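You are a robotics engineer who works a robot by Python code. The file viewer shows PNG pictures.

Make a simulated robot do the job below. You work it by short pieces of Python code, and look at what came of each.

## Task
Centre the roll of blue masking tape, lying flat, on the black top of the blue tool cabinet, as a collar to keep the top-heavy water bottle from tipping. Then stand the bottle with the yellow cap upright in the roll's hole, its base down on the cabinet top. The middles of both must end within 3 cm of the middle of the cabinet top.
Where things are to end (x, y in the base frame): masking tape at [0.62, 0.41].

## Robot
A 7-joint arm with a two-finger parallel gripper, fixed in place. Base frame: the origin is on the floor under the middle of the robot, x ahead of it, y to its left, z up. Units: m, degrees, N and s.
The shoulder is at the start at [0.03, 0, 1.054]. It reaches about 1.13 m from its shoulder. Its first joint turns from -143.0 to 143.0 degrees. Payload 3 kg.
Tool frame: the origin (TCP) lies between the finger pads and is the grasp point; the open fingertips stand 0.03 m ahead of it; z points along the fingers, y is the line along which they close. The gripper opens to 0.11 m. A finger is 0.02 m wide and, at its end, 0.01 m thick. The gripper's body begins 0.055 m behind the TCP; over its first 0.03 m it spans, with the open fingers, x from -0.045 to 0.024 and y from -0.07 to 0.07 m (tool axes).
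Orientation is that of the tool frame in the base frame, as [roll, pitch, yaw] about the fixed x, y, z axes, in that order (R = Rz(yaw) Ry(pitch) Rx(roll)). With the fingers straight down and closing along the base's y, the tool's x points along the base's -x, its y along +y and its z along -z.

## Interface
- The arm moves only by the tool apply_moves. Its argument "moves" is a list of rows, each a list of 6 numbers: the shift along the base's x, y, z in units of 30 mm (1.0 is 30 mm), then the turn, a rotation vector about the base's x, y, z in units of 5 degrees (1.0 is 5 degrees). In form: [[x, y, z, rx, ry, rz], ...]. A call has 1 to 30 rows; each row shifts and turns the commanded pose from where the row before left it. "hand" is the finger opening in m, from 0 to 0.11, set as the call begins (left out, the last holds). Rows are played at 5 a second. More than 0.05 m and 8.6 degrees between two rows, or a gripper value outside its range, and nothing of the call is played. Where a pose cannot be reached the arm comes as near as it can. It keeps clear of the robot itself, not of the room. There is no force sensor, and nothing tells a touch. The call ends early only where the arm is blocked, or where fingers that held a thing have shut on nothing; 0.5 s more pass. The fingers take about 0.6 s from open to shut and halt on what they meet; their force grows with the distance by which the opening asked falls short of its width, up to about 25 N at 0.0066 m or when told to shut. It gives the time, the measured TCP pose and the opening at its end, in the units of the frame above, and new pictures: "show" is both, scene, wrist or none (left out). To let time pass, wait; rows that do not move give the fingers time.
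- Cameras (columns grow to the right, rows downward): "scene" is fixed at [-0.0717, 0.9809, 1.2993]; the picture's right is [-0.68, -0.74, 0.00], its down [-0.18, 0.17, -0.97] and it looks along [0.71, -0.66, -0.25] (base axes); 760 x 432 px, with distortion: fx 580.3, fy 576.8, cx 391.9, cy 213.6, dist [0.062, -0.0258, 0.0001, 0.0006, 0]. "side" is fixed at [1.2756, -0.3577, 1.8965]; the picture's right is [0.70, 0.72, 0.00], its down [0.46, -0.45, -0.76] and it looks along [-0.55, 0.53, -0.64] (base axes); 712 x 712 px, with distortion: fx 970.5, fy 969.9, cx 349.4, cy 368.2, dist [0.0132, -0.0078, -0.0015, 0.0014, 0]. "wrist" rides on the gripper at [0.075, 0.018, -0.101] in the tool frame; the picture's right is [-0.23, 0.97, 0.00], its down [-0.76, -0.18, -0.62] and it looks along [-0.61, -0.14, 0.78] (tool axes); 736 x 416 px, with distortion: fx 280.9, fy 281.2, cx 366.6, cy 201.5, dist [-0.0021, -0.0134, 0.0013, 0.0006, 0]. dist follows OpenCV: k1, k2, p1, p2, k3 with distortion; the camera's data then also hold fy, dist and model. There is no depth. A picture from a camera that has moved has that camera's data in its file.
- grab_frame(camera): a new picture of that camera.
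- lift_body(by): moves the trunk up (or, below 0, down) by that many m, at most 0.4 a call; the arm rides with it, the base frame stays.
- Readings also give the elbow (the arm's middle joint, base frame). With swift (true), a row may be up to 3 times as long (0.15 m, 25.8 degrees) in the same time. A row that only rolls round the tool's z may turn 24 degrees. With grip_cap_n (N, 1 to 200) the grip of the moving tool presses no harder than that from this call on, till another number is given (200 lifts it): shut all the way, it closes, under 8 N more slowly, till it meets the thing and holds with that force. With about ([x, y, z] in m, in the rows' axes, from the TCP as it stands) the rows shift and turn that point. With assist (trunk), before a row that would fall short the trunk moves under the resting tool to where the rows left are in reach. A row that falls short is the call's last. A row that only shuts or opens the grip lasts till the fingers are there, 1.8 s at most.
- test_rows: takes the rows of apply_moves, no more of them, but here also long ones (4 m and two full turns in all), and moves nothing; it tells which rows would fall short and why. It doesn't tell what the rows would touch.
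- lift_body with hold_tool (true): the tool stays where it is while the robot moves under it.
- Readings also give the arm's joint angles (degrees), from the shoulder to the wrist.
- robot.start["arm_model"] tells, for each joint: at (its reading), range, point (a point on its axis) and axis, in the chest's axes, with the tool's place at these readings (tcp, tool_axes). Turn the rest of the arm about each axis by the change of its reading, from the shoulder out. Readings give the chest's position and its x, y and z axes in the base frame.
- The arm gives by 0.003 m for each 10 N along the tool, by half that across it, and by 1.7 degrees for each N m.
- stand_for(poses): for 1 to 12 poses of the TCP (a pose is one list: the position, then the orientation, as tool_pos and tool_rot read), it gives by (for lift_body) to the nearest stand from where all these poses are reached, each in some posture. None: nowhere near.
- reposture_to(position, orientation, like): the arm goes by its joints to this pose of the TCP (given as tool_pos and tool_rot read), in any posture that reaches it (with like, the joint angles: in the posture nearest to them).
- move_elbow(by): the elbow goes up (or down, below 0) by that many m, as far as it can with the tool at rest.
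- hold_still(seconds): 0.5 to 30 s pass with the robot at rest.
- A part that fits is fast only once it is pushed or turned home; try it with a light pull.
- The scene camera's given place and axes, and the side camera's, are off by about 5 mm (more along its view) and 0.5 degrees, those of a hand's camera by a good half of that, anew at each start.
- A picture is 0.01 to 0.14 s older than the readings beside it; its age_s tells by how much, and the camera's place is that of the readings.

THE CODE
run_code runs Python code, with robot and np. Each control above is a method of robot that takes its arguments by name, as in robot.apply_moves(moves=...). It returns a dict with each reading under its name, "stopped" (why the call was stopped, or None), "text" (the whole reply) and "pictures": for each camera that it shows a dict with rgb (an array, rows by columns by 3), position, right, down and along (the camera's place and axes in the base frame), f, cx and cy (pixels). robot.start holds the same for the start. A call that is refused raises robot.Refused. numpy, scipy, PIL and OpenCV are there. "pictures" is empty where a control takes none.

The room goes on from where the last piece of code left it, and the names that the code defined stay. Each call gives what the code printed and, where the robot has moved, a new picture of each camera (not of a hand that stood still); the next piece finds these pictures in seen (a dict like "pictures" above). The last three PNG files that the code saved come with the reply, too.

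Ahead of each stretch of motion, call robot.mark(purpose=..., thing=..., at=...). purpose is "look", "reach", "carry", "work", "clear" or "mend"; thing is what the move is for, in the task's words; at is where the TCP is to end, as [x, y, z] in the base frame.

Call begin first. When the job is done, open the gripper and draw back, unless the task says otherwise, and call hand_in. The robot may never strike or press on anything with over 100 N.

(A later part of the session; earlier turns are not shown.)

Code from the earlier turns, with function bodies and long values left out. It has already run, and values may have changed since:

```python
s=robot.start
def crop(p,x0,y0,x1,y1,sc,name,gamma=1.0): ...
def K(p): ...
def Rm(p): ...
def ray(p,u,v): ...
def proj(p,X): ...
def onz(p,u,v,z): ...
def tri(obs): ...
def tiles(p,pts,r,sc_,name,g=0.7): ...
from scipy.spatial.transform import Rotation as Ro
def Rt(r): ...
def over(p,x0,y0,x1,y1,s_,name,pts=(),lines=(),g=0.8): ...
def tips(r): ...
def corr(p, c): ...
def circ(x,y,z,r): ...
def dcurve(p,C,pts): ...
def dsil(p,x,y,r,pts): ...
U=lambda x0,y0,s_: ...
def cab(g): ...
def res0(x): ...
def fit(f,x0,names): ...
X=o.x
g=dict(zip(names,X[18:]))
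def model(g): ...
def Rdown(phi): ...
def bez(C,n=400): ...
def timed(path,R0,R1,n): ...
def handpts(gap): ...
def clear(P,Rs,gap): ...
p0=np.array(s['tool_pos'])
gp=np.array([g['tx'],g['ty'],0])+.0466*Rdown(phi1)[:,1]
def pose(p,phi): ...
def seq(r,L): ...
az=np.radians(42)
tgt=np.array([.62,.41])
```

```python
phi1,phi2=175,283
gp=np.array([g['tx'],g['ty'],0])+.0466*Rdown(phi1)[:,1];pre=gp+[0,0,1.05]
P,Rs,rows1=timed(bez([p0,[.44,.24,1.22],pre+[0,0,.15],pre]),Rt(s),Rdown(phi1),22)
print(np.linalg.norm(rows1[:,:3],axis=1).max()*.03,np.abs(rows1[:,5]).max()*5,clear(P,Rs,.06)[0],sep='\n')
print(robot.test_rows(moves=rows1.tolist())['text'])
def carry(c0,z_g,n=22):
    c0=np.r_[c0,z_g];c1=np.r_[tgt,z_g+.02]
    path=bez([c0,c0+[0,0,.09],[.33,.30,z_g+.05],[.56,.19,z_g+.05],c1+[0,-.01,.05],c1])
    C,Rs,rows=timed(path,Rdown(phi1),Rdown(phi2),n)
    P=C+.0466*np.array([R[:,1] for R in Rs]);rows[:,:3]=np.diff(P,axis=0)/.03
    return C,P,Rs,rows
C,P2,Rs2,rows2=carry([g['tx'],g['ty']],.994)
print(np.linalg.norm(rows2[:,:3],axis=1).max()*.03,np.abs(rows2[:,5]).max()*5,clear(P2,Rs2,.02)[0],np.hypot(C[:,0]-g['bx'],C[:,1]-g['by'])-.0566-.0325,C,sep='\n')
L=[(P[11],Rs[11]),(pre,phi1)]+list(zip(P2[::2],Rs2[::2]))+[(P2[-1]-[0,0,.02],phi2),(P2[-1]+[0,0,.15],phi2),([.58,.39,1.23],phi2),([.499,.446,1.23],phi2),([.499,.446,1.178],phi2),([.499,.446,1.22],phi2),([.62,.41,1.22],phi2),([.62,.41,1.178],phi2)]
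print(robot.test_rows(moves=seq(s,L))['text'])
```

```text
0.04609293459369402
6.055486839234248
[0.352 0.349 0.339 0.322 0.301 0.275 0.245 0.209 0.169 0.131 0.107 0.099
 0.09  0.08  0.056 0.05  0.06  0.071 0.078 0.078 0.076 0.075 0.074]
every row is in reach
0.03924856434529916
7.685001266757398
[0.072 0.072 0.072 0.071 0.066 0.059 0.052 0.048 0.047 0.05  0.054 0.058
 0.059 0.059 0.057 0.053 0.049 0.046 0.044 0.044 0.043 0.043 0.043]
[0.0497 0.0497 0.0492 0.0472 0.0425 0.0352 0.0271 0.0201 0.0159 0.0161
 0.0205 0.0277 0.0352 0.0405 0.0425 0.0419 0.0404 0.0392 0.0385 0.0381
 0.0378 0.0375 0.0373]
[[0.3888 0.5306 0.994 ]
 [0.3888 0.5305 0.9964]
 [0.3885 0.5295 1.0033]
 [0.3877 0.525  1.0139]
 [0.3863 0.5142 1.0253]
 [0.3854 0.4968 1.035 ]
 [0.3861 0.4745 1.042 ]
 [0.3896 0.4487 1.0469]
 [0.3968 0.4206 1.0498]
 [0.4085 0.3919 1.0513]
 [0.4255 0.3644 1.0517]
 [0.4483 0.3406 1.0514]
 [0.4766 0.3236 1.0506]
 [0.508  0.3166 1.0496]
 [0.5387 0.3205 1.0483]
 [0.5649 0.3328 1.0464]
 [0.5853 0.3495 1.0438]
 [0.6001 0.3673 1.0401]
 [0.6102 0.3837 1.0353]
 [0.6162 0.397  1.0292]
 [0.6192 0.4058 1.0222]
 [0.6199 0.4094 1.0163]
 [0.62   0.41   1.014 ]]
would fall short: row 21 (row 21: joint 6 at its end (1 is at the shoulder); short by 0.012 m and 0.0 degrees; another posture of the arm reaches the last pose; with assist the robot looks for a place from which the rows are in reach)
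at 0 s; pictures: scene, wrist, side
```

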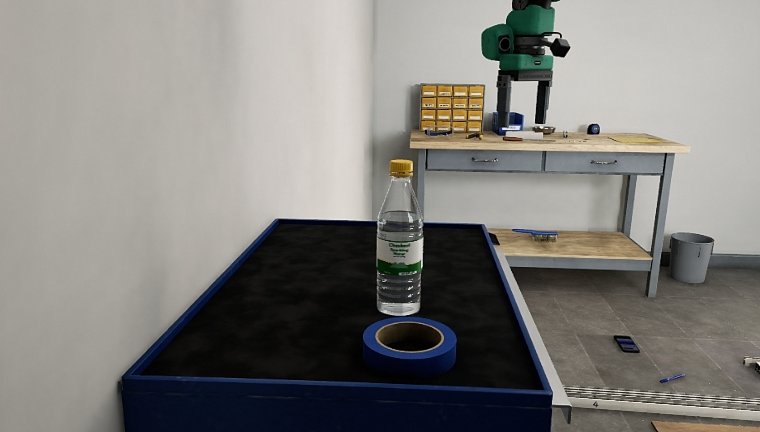

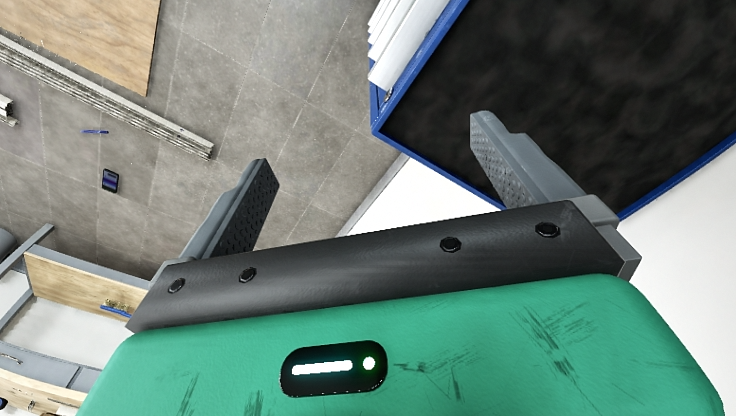

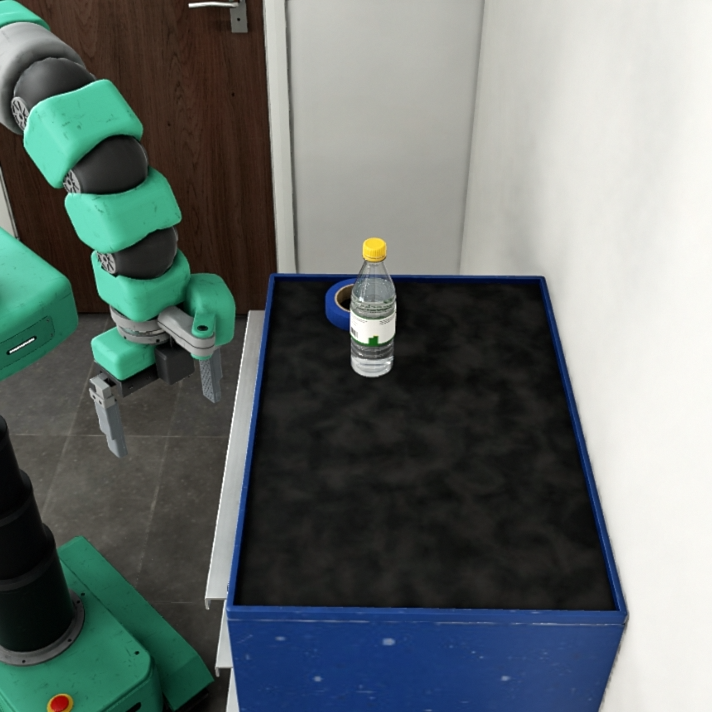

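```python
P,Rs,rows1=timed(bez([p0,[.42,.24,1.22],pre+[0,0,.16],pre]),Rt(s),Rdown(phi1),22)
print(clear(P,Rs,.06)[0].min())
robot.mark(purpose='reach',thing='roll of blue masking tape',at=(gp+[0,0,.994]).tolist())
r1=robot.apply_moves(moves=rows1.tolist(),hand=.055)
print(r1['text'],pre)
```

```text
0.056
time: 5.5
tool_pos: [0.3399, 0.5336, 1.0523]
tool_rot: [179.8, 0.1, -94.8]
finger_gap: 0.055
joint angles: [-47.6, 15.9, -10.6, 17.1, 16.0, 20.9, -29.0]
elbow: [0.2336, 0.3754, 1.4301]
joints allow a turn about the tool's z of: [200.0, -150.0]
trunk travel left (down, up): [-0.432, 0.058]
chest position: [0.0, -0.0, 1.1371]
chest axes: [[1.0, 0.0001, -0.0003], [-0.0001, 1.0, -0.0001], [0.0003, 0.0001, 1.0]] [0.3424 0.5346 1.05  ]
at 6 s; pictures: scene, wrist, side
```

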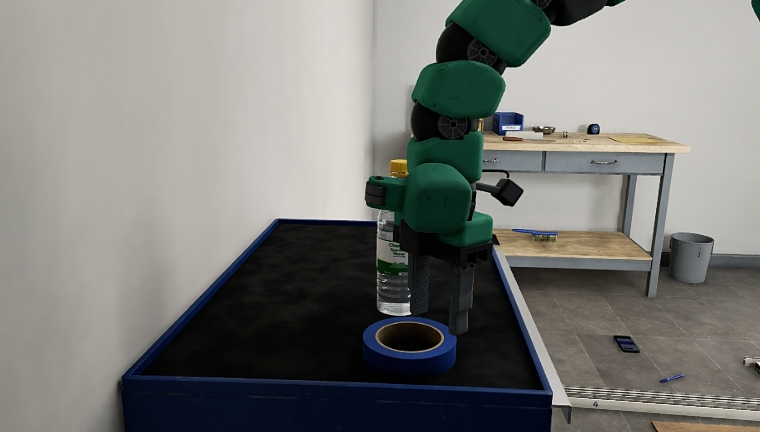

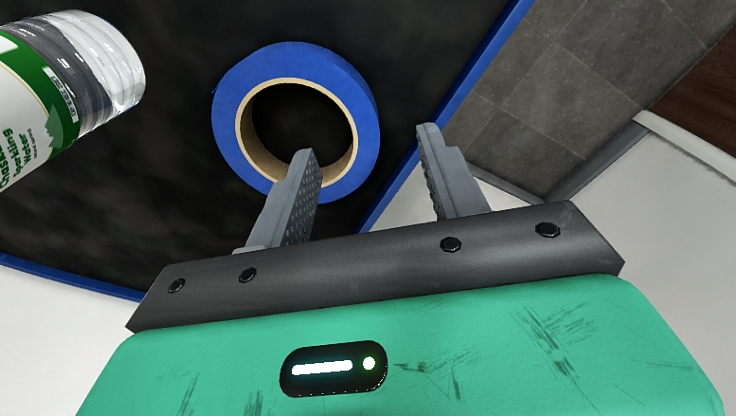

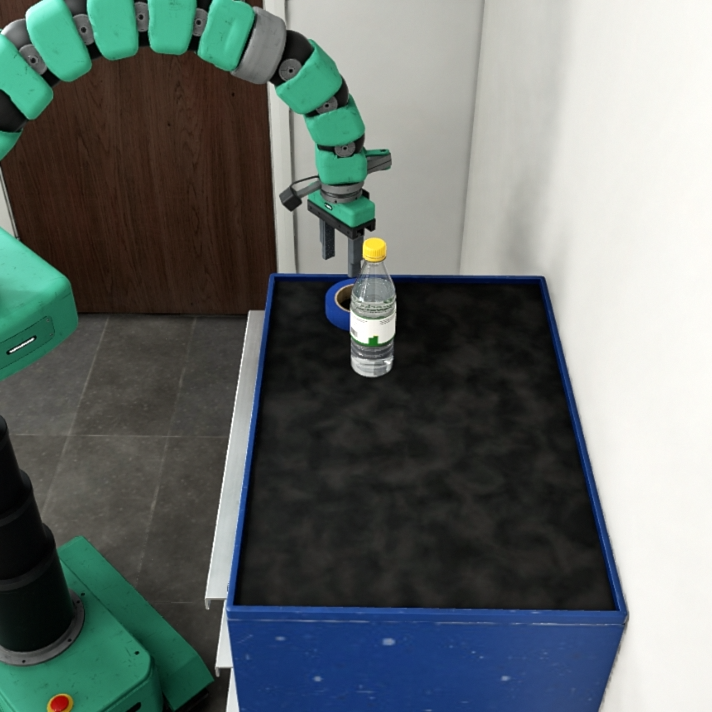

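```python
P1=dict(seen)
over(corr(P1['scene'],X[:6]),350,240,500,385,6,'a.png',lines=model(g)[:3]+tips(r1),g=.6)
over(corr(P1['wrist'],X[12:18]),0,0,460,230,3,'b.png',lines=model(g)[:4]+tips(r1),g=.7)
over(corr(P1['side'],X[6:12]),300,210,400,300,8,'c.png',lines=tips(r1),g=.7)
```

```text
at 6 s; pictures: a.png, b.png, c.png
```

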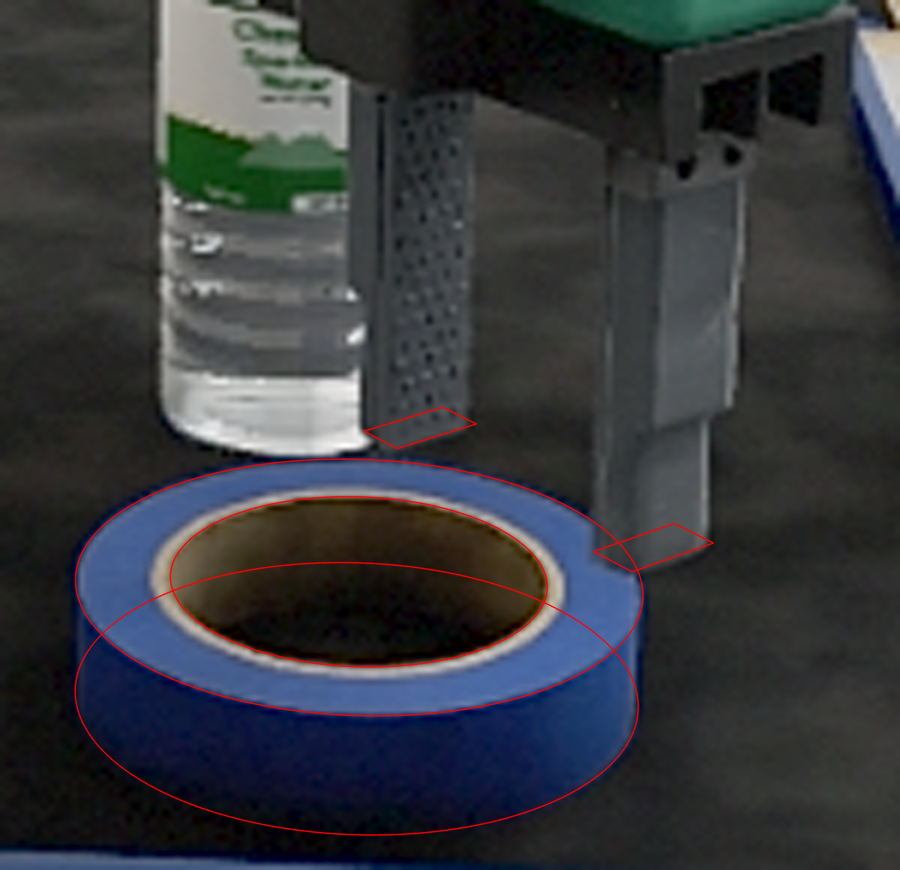

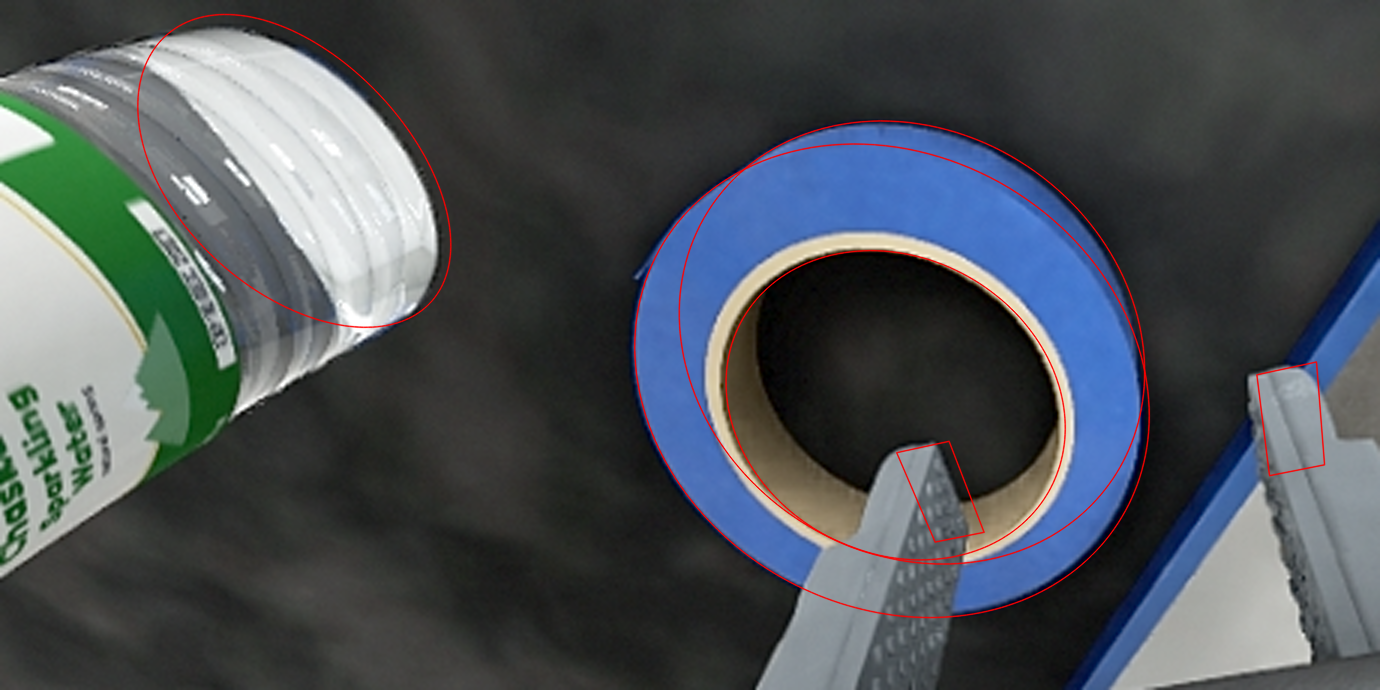

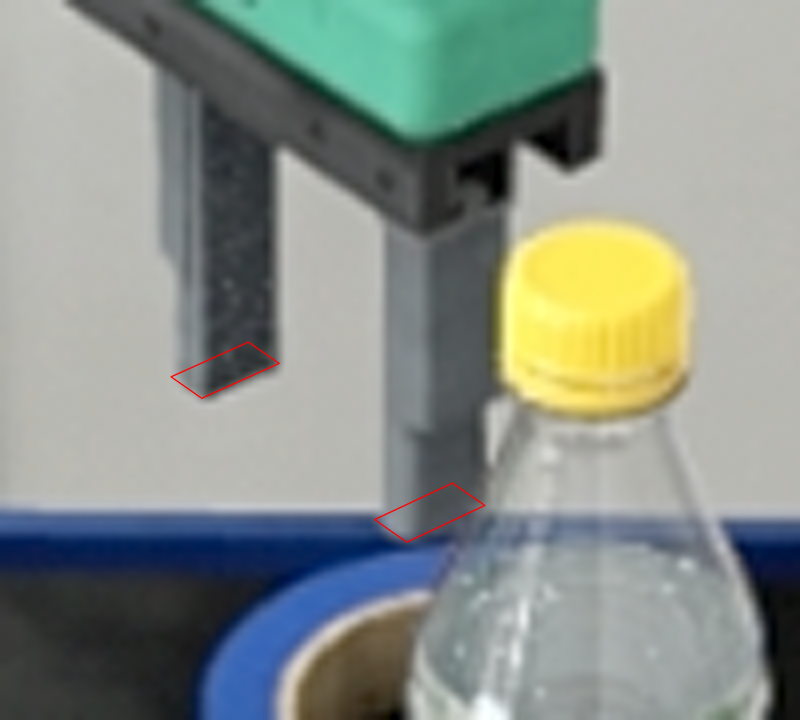

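```python
def go(r,ctrl,R1,n,**kw):
    if np.isscalar(R1): R1=Rdown(R1)
    P,Rs,rows=timed(bez([np.array(r['tool_pos'])]+[np.array(c,float) for c in ctrl]),Rt(r),R1,n)
    out=robot.apply_moves(moves=rows.tolist(),**kw);print(out['text'],'\naim',P[-1],out['stopped']);return out
r2=go(r1,[gp+[0,0,.9945]],phi1,5)
if r2['stopped'] is None and np.linalg.norm(np.array(r2['tool_pos'])-gp-[0,0,.9945])<.005:
    r3=robot.apply_moves(moves=[[0]*6],hand=0.0);print(r3['text'])
```

```text
time: 7.0
tool_pos: [0.3443, 0.536, 0.9933]
tool_rot: [179.8, 0.0, -94.8]
finger_gap: 0.055
joint angles: [-47.2, 17.8, -11.0, 17.4, 15.8, 18.7, -28.9]
elbow: [0.2443, 0.3877, 1.3914]
joints allow a turn about the tool's z of: [200.0, -150.0]
trunk travel left (down, up): [-0.432, 0.058]
chest position: [0.0001, -0.0001, 1.1371]
chest axes: [[1.0, 0.0001, -0.0003], [-0.0001, 1.0, 0.0], [0.0003, 0.0, 1.0]] 
aim [0.3424 0.5346 0.9945] None
time: 7.7
tool_pos: [0.3447, 0.5374, 0.9929]
tool_rot: [179.7, 0.0, -94.9]
finger_gap: 0.0154
joint angles: [-47.2, 17.8, -11.0, 17.3, 15.7, 18.8, -28.8]
elbow: [0.2443, 0.3877, 1.3914]
joints allow a turn about the tool's z of: [200.0, -150.0]
trunk travel left (down, up): [-0.432, 0.058]
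chest position: [0.0002, -0.0, 1.1371]
chest axes: [[1.0, 0.0, -0.0004], [0.0, 1.0, -0.0001], [0.0004, 0.0001, 1.0]]
at 8 s; pictures: scene, wrist, side
```

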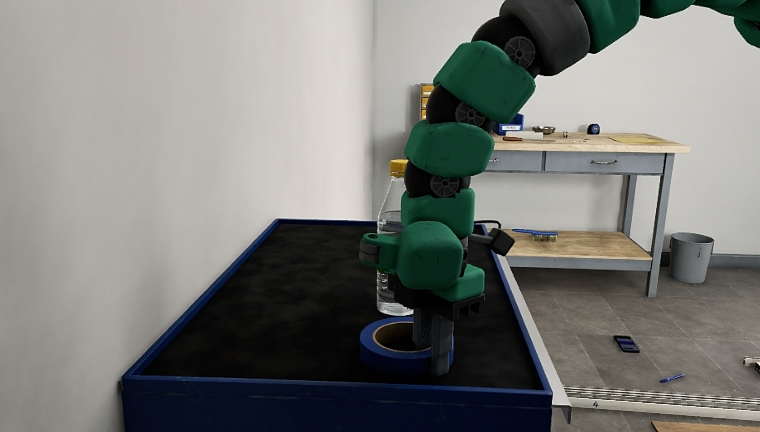

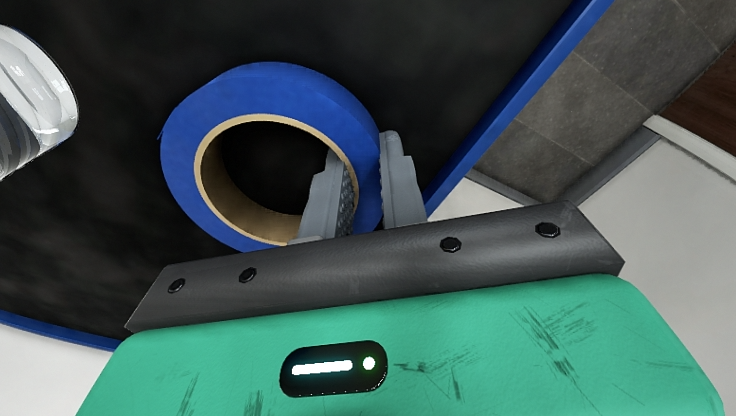

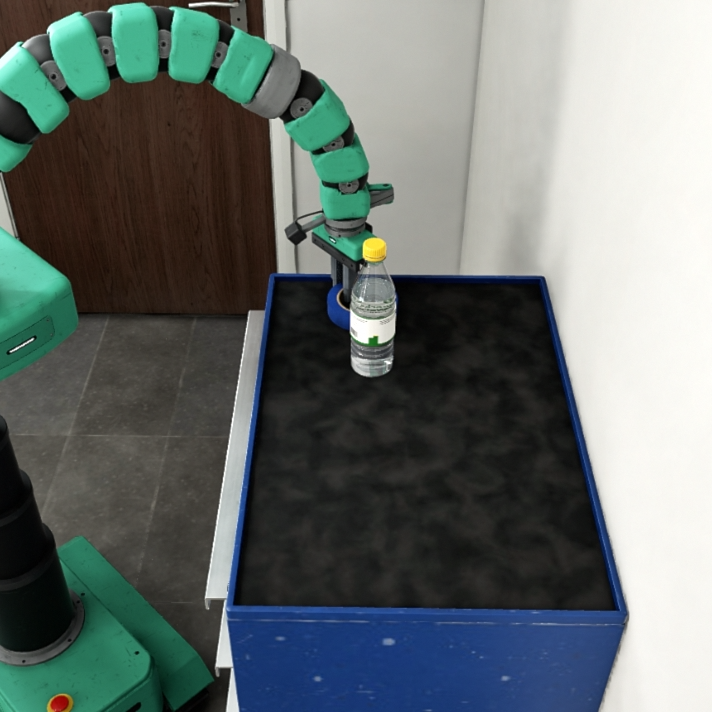

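```python
P3=dict(seen)
cmd=pre+(gp+[0,0,.9945]-np.array(r1['tool_pos']));Rc=Rdown(phi1)@Rt(r1).T@Rdown(phi1)
zg=cmd[2]
c0=cmd-.047*Rdown(phi1)[:,1];c1=np.r_[tgt,zg+.022]
path=bez([c0,c0+[-.02,0,.09],[.29,.31,zg+.05],[.56,.19,zg+.05],c1+[0,-.01,.05],c1])
C,Rs2,rows2=timed(path,Rc,Rdown(phi2),23)
P2=C+.047*np.array([R[:,1] for R in Rs2]);P2[0]=cmd;rows2[:,:3]=np.diff(P2,axis=0)/.03
cl=clear(P2,Rs2,.02)[0].min();ct=(np.hypot(C[:,0]-g['bx'],C[:,1]-g['by'])-.0566-.0325).min()
t=robot.test_rows(moves=rows2.tolist())['text'];print(cl,ct,t,np.linalg.norm(rows2[:,:3],axis=1).max()*.03)
if t.startswith('every') and ct>.028 and cl>.04:
    robot.mark(purpose='carry',thing='roll of blue masking tape',at=[float(P2[-1][0]),float(P2[-1][1]),float(zg)])
    r4=robot.apply_moves(moves=rows2.tolist());cmd=P2[-1];Rc=Rs2[-1];print(r4['text'],cmd,r4['stopped'])
```

```text
0.043 0.030617313673699367 every row is in reach 0.038598451541536946
time: 12.8
tool_pos: [0.6291, 0.3653, 1.0169]
tool_rot: [179.6, 0.1, 13.2]
finger_gap: 0.0153
joint angles: [-48.8, 22.4, 12.3, 8.4, -9.8, 25.9, -165.2]
elbow: [0.4375, 0.2606, 1.3506]
joints allow a turn about the tool's z of: [340.0, -10.0]
trunk travel left (down, up): [-0.432, 0.058]
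chest position: [0.0004, -0.0001, 1.1371]
chest axes: [[1.0, 0.0, -0.0007], [0.0, 1.0, 0.0], [0.0007, 0.0, 1.0]] [0.6306 0.3642 1.0142] None
at 13 s; pictures: scene, wrist, side
```

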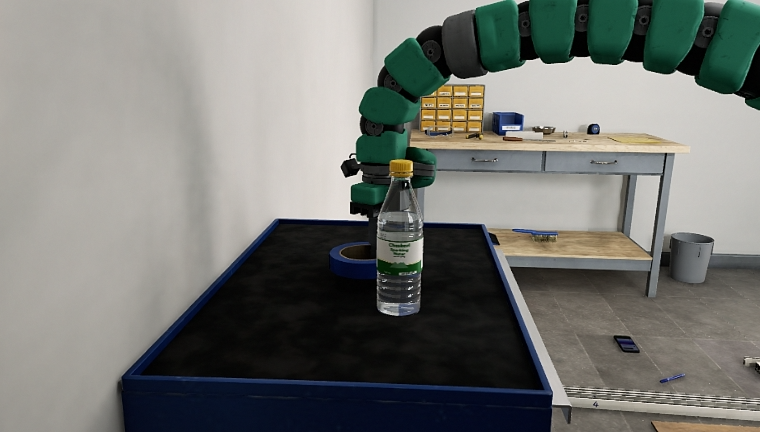

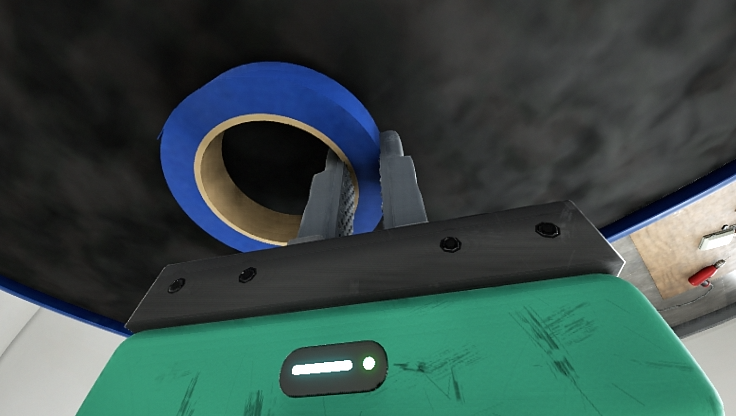

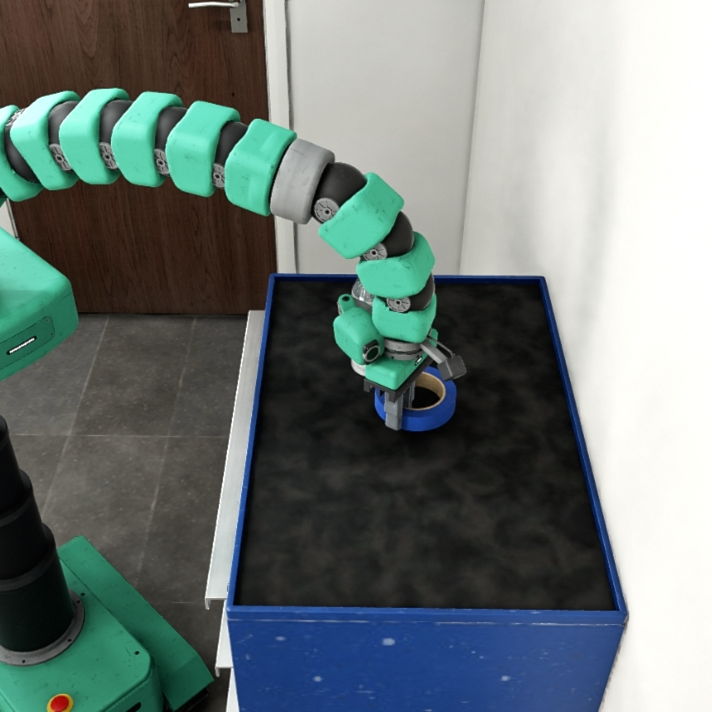

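```python
P4=dict(seen)
def plan(ctrl,R1,n):
    if np.isscalar(R1): R1=Rdown(R1)
    return timed(bez([cmd]+[np.array(c,float) for c in ctrl]),Rc,R1,n)
def go(ctrl,R1,n,**kw):
    global cmd,Rc
    P,Rs,rows=plan(ctrl,R1,n)
    out=robot.apply_moves(moves=rows.tolist(),**kw);cmd=P[-1];Rc=Rs[-1];print(out['text'],'\naim',cmd,out['stopped']);return out
r5=go([[cmd[0],cmd[1],.9915]],phi2,4)
```

```text
time: 14.1
tool_pos: [0.6304, 0.3665, 0.9925]
tool_rot: [179.7, 0.3, 13.3]
finger_gap: 0.0153
joint angles: [-48.4, 23.0, 12.2, 8.7, -9.1, 25.0, -165.3]
elbow: [0.4402, 0.269, 1.3373]
joints allow a turn about the tool's z of: [340.0, -10.0]
trunk travel left (down, up): [-0.432, 0.058]
chest position: [0.0004, -0.0, 1.1371]
chest axes: [[1.0, 0.0, -0.0007], [0.0, 1.0, -0.0001], [0.0007, 0.0001, 1.0]] 
aim [0.6306 0.3642 0.9915] None
at 14 s; pictures: scene, wrist, side
```

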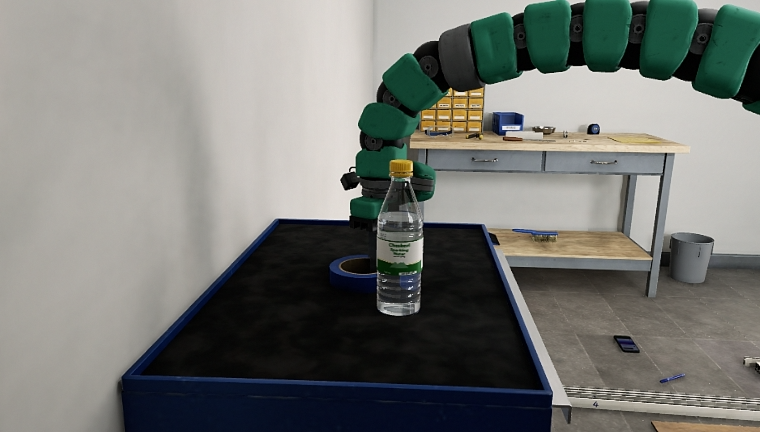

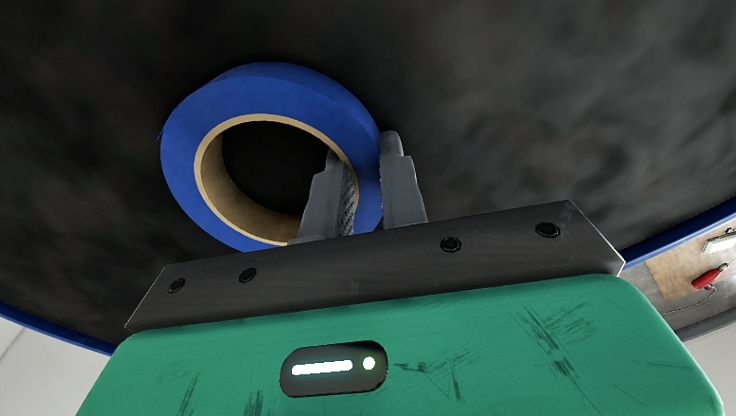

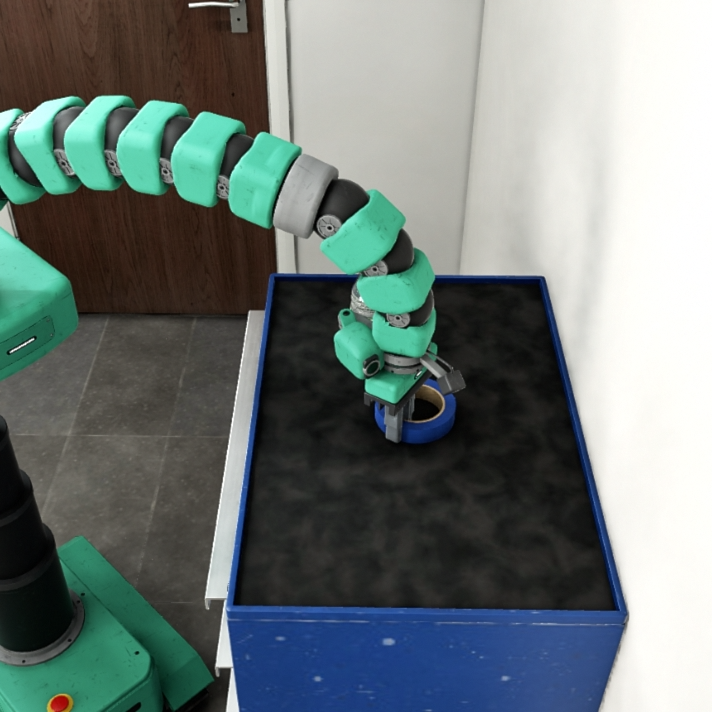

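```python
P5=dict(seen)
robot.mark(purpose='clear',thing='roll of blue masking tape',at=(cmd+[0,0,.055]).tolist())
r6=robot.apply_moves(moves=[[0]*6],hand=.05);print(r6['finger_gap'])
if r6['finger_gap']>.04:
    r7=robot.lift_body(by=.055);print(r7['text'])
```

```text
0.0506
time: 16.0
tool_pos: [0.6289, 0.3659, 1.0474]
tool_rot: [179.8, 0.3, 13.3]
finger_gap: 0.0506
joint angles: [-48.1, 23.0, 11.9, 8.8, -8.9, 24.9, -165.2]
elbow: [0.4362, 0.2669, 1.3928]
trunk travel left (down, up): [-0.487, 0.003]
chest position: [0.0015, 0.0003, 1.1929]
chest axes: [[1.0, 0.0, -0.0007], [0.0, 1.0, 0.0], [0.0007, 0.0, 1.0]]
at 16 s; pictures: scene, wrist, side
```

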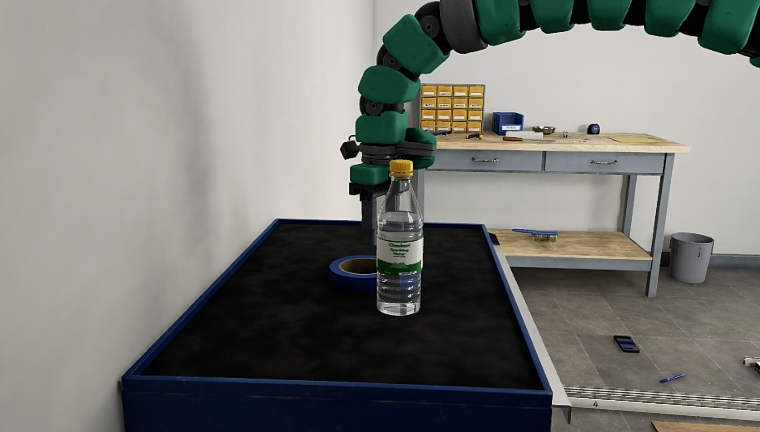

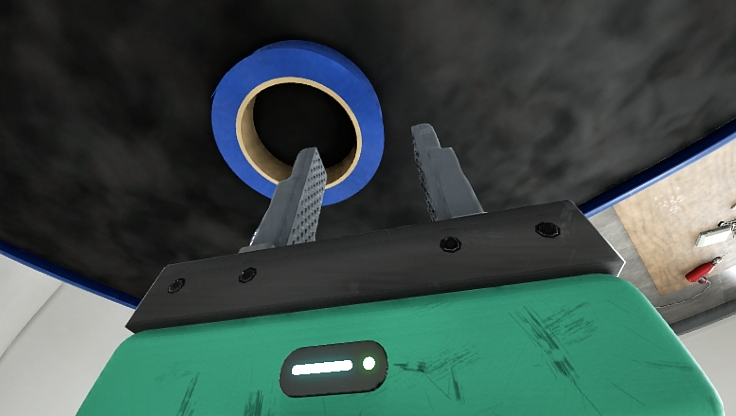

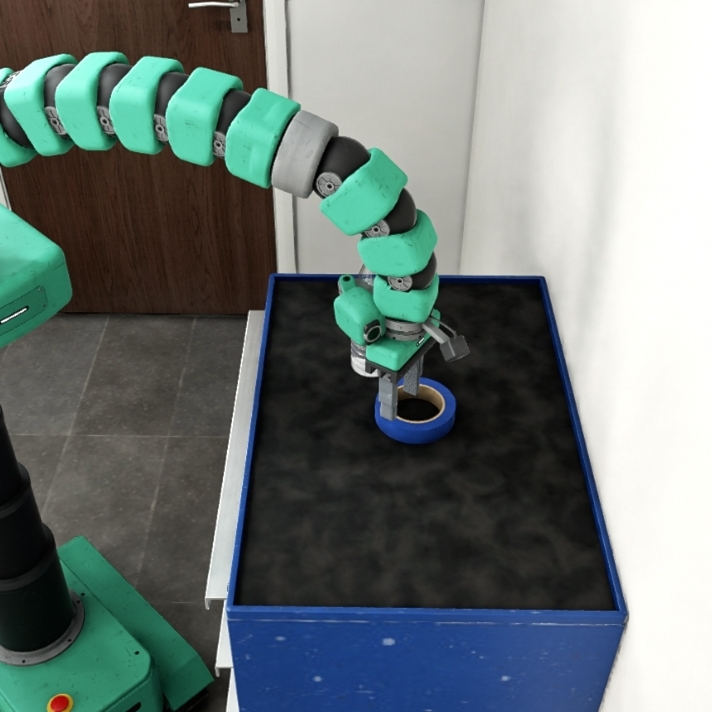

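```python
P7=dict(seen)
cmd=np.array(r7['tool_pos']);Rc=Rt(r7)
phi3=255
b=np.array([g['bx'],g['by'],0])
ctrl=[[.63,.365,1.2],[.62,.37,1.28],b+[0,0,1.28],b+[0,0,1.222]]
P,Rs,rows=plan(ctrl,phi3,13)
print(P,clear(P,Rs,.07)[0],np.linalg.norm(rows[:,:3],axis=1).max()*.03)
rest=seq({'tool_pos':P[-1],'tool_rot':pose(P[-1],phi3)[3:]},[(b+[0,0,1.178],phi3),(b+[0,0,1.225],phi3),([.62,.412,1.225],phi3),([.62,.412,1.178],phi3),([.62,.412,1.24],phi3),([.56,.35,1.28],phi3)])
print(robot.test_rows(moves=rows.tolist()+rest)['text'])
g2=dict(g,tx=.6198,ty=.4118)
over(corr(P7['wrist'],X[12:18]),180,20,460,230,4,'b.png',lines=model(g2)[:3]+tips(r7),g=.7)
over(corr(P7['side'],X[6:12]),360,360,470,455,8,'c.png',lines=model(g2)[:3]+tips(r7),g=.7)
over(corr(P7['scene'],X[:6]),315,220,435,325,8,'a.png',lines=model(g2)[:4]+tips(r7),g=.5)
```

```text
[[0.6289 0.3659 1.0474]
 [0.6289 0.3659 1.0522]
 [0.629  0.3658 1.0664]
 [0.6287 0.3659 1.0891]
 [0.6276 0.3665 1.1191]
 [0.6241 0.3685 1.1543]
 [0.6158 0.3735 1.1918]
 [0.5991 0.3837 1.2265]
 [0.5732 0.3996 1.2501]
 [0.544  0.4177 1.2581]
 [0.5192 0.4331 1.253 ]
 [0.5038 0.4427 1.2397]
 [0.4991 0.4457 1.2268]
 [0.4988 0.4459 1.222 ]] [0.042 0.043 0.048 0.056 0.056 0.067 0.09  0.078 0.067 0.057 0.049 0.038
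 0.028 0.025] 0.03982429145804791
every row is in reach
at 16 s; pictures: scene, wrist, side, b.png, c.png, a.png
```

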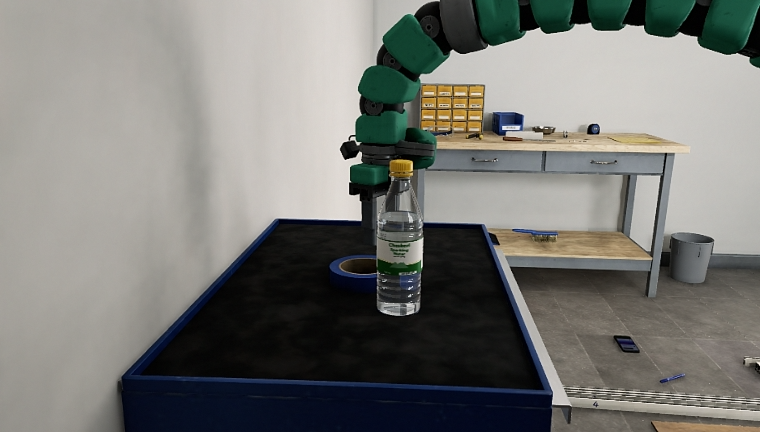

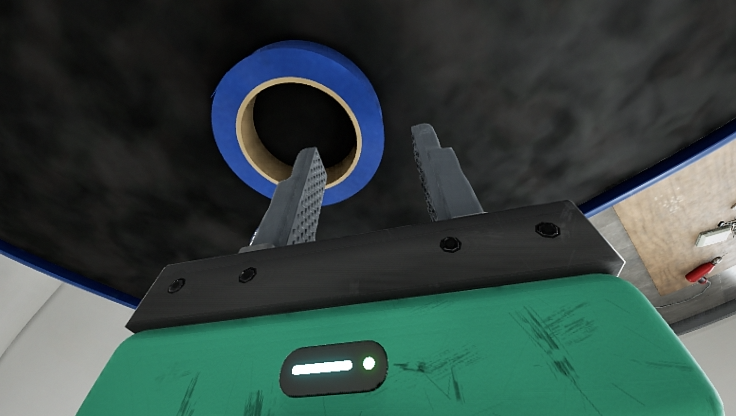

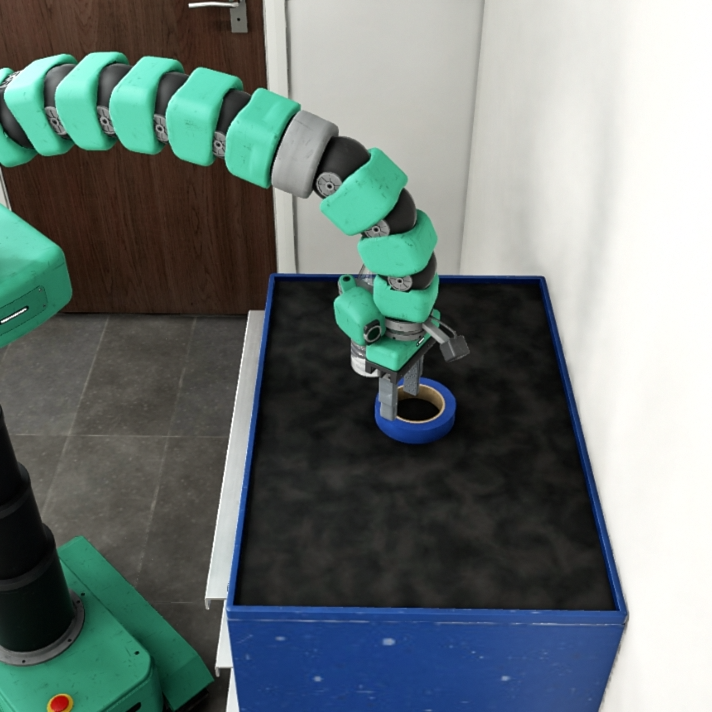

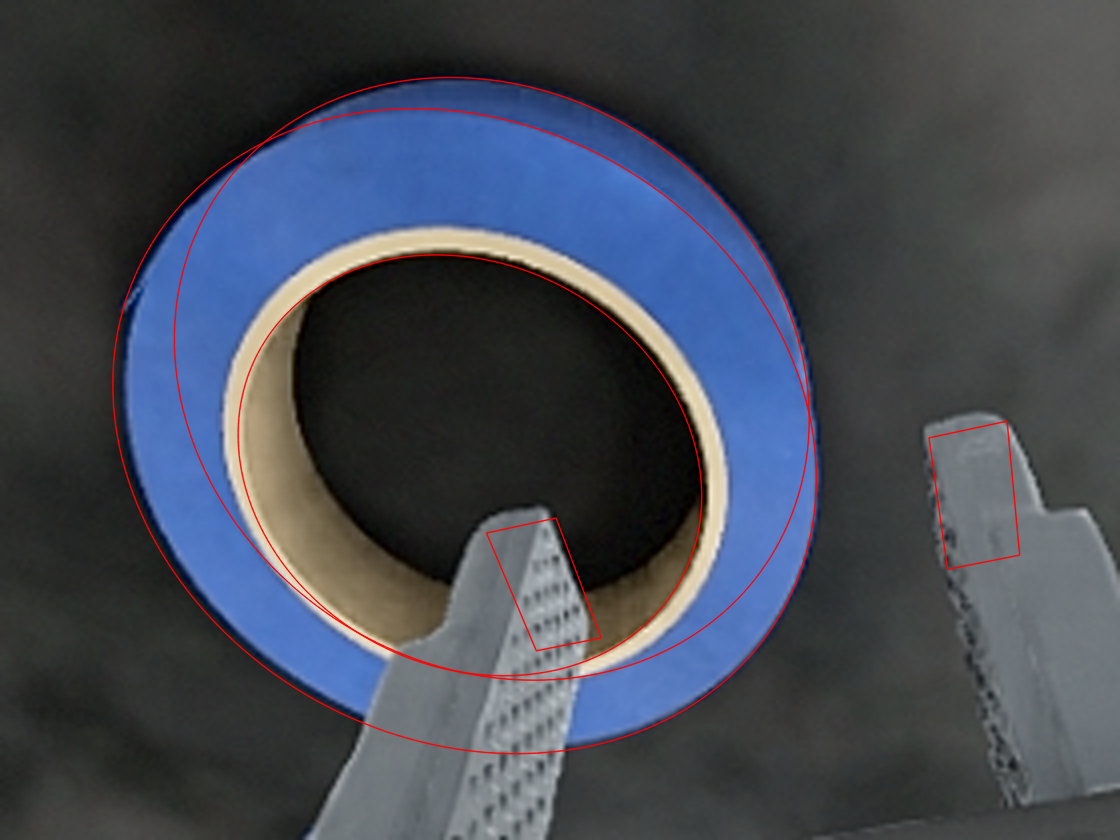

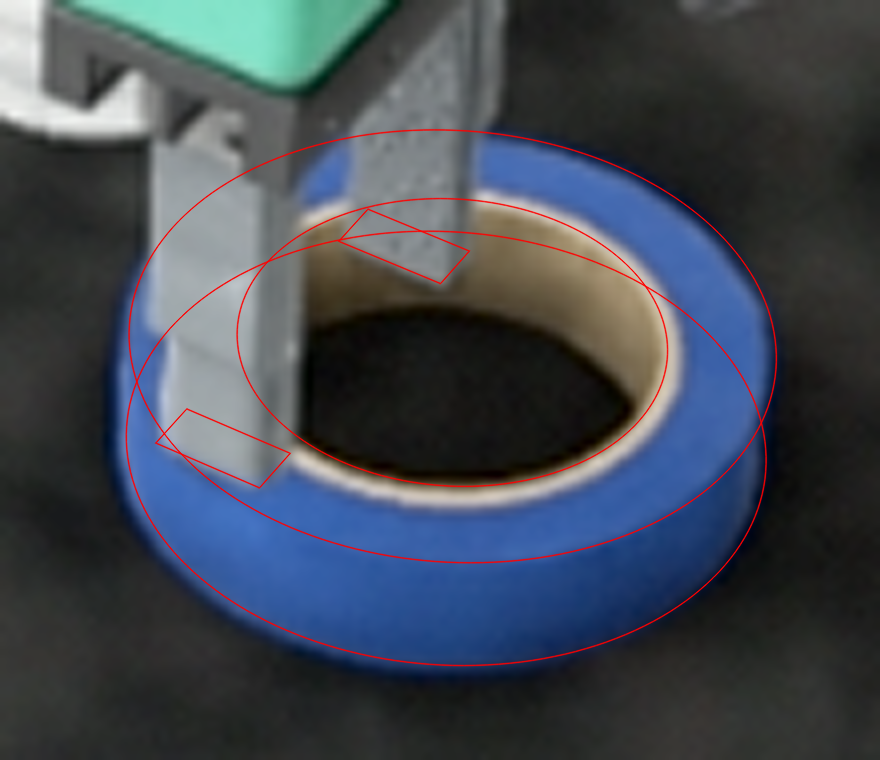

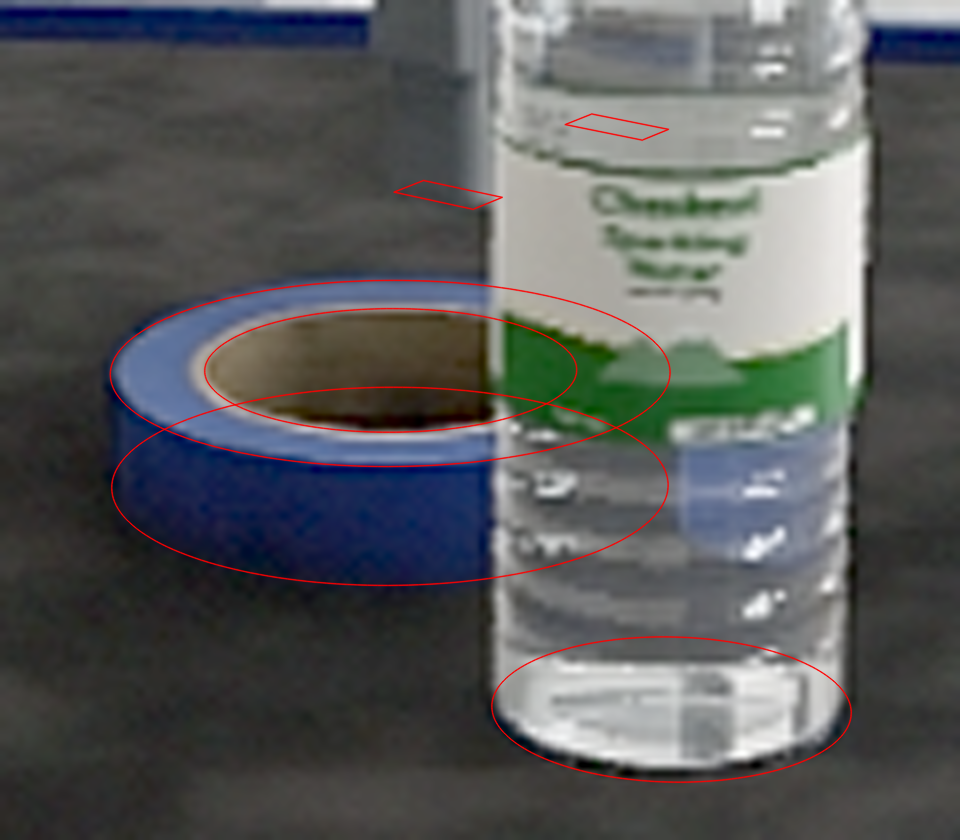

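```python
robot.mark(purpose='reach',thing='bottle with the yellow cap',at=(b+[0,0,1.178]).tolist())
r8=go(ctrl,phi3,13,hand=.07)
```

```text
time: 19.0
tool_pos: [0.4992, 0.4446, 1.2222]
tool_rot: [-179.9, -0.2, -15.2]
finger_gap: 0.0704
joint angles: [-56.3, 15.7, 9.0, 11.7, -12.4, 28.2, -120.7]
elbow: [0.3338, 0.2838, 1.5337]
joints allow a turn about the tool's z of: [290.0, -50.0]
trunk travel left (down, up): [-0.487, 0.003]
chest position: [0.0013, 0.0003, 1.1931]
chest axes: [[1.0, 0.0, -0.0006], [0.0, 1.0, 0.0], [0.0006, 0.0, 1.0]] 
aim [0.4988 0.4459 1.222 ] None
at 19 s; pictures: scene, wrist, side
```

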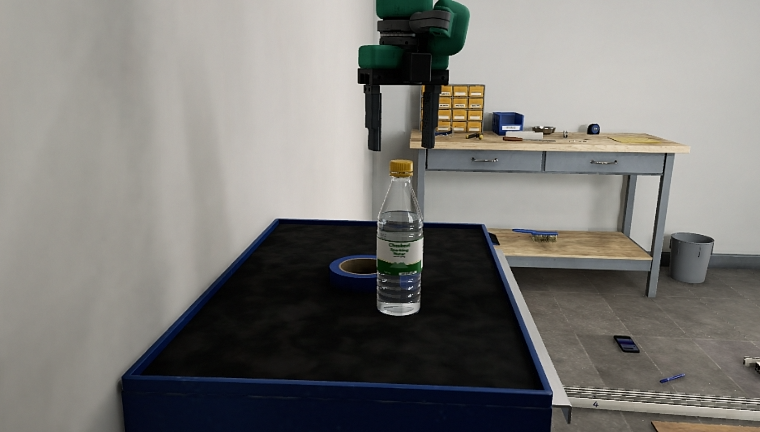

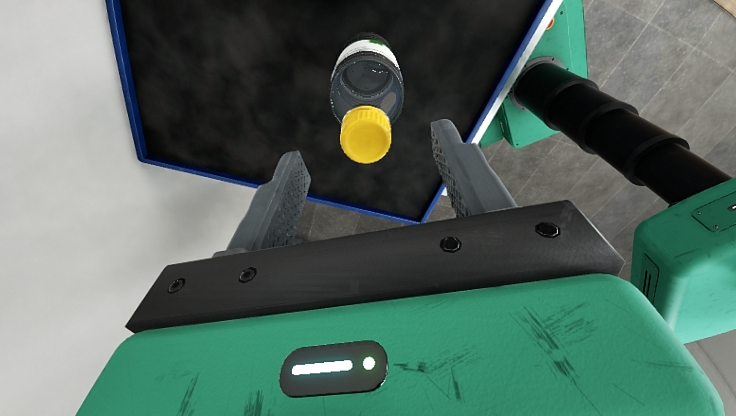

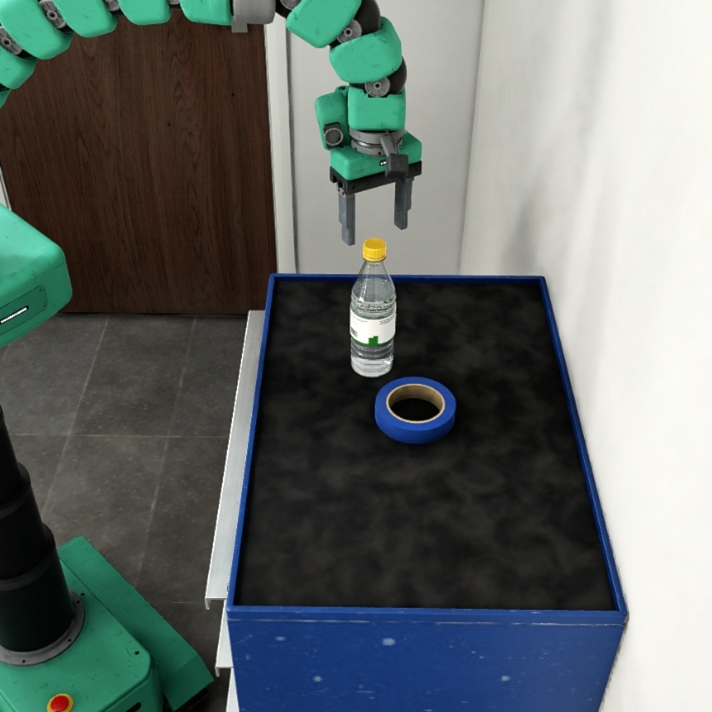

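```python
P8=dict(seen)
g2=dict(g,tx=.6198,ty=.4108)
over(corr(P8['wrist'],X[12:18]),260,20,480,210,5,'b.png',lines=model(g2)[3:]+tips(r8),g=.8)
over(corr(P8['side'],X[6:12]),320,190,470,455,5,'c.png',lines=model(g2)+tips(r8),g=.7)
over(corr(P8['scene'],X[:6]),350,110,450,210,8,'a.png',lines=model(g2)[3:]+tips(r8),g=.7)
```

```text
at 19 s; pictures: b.png, c.png, a.png
```

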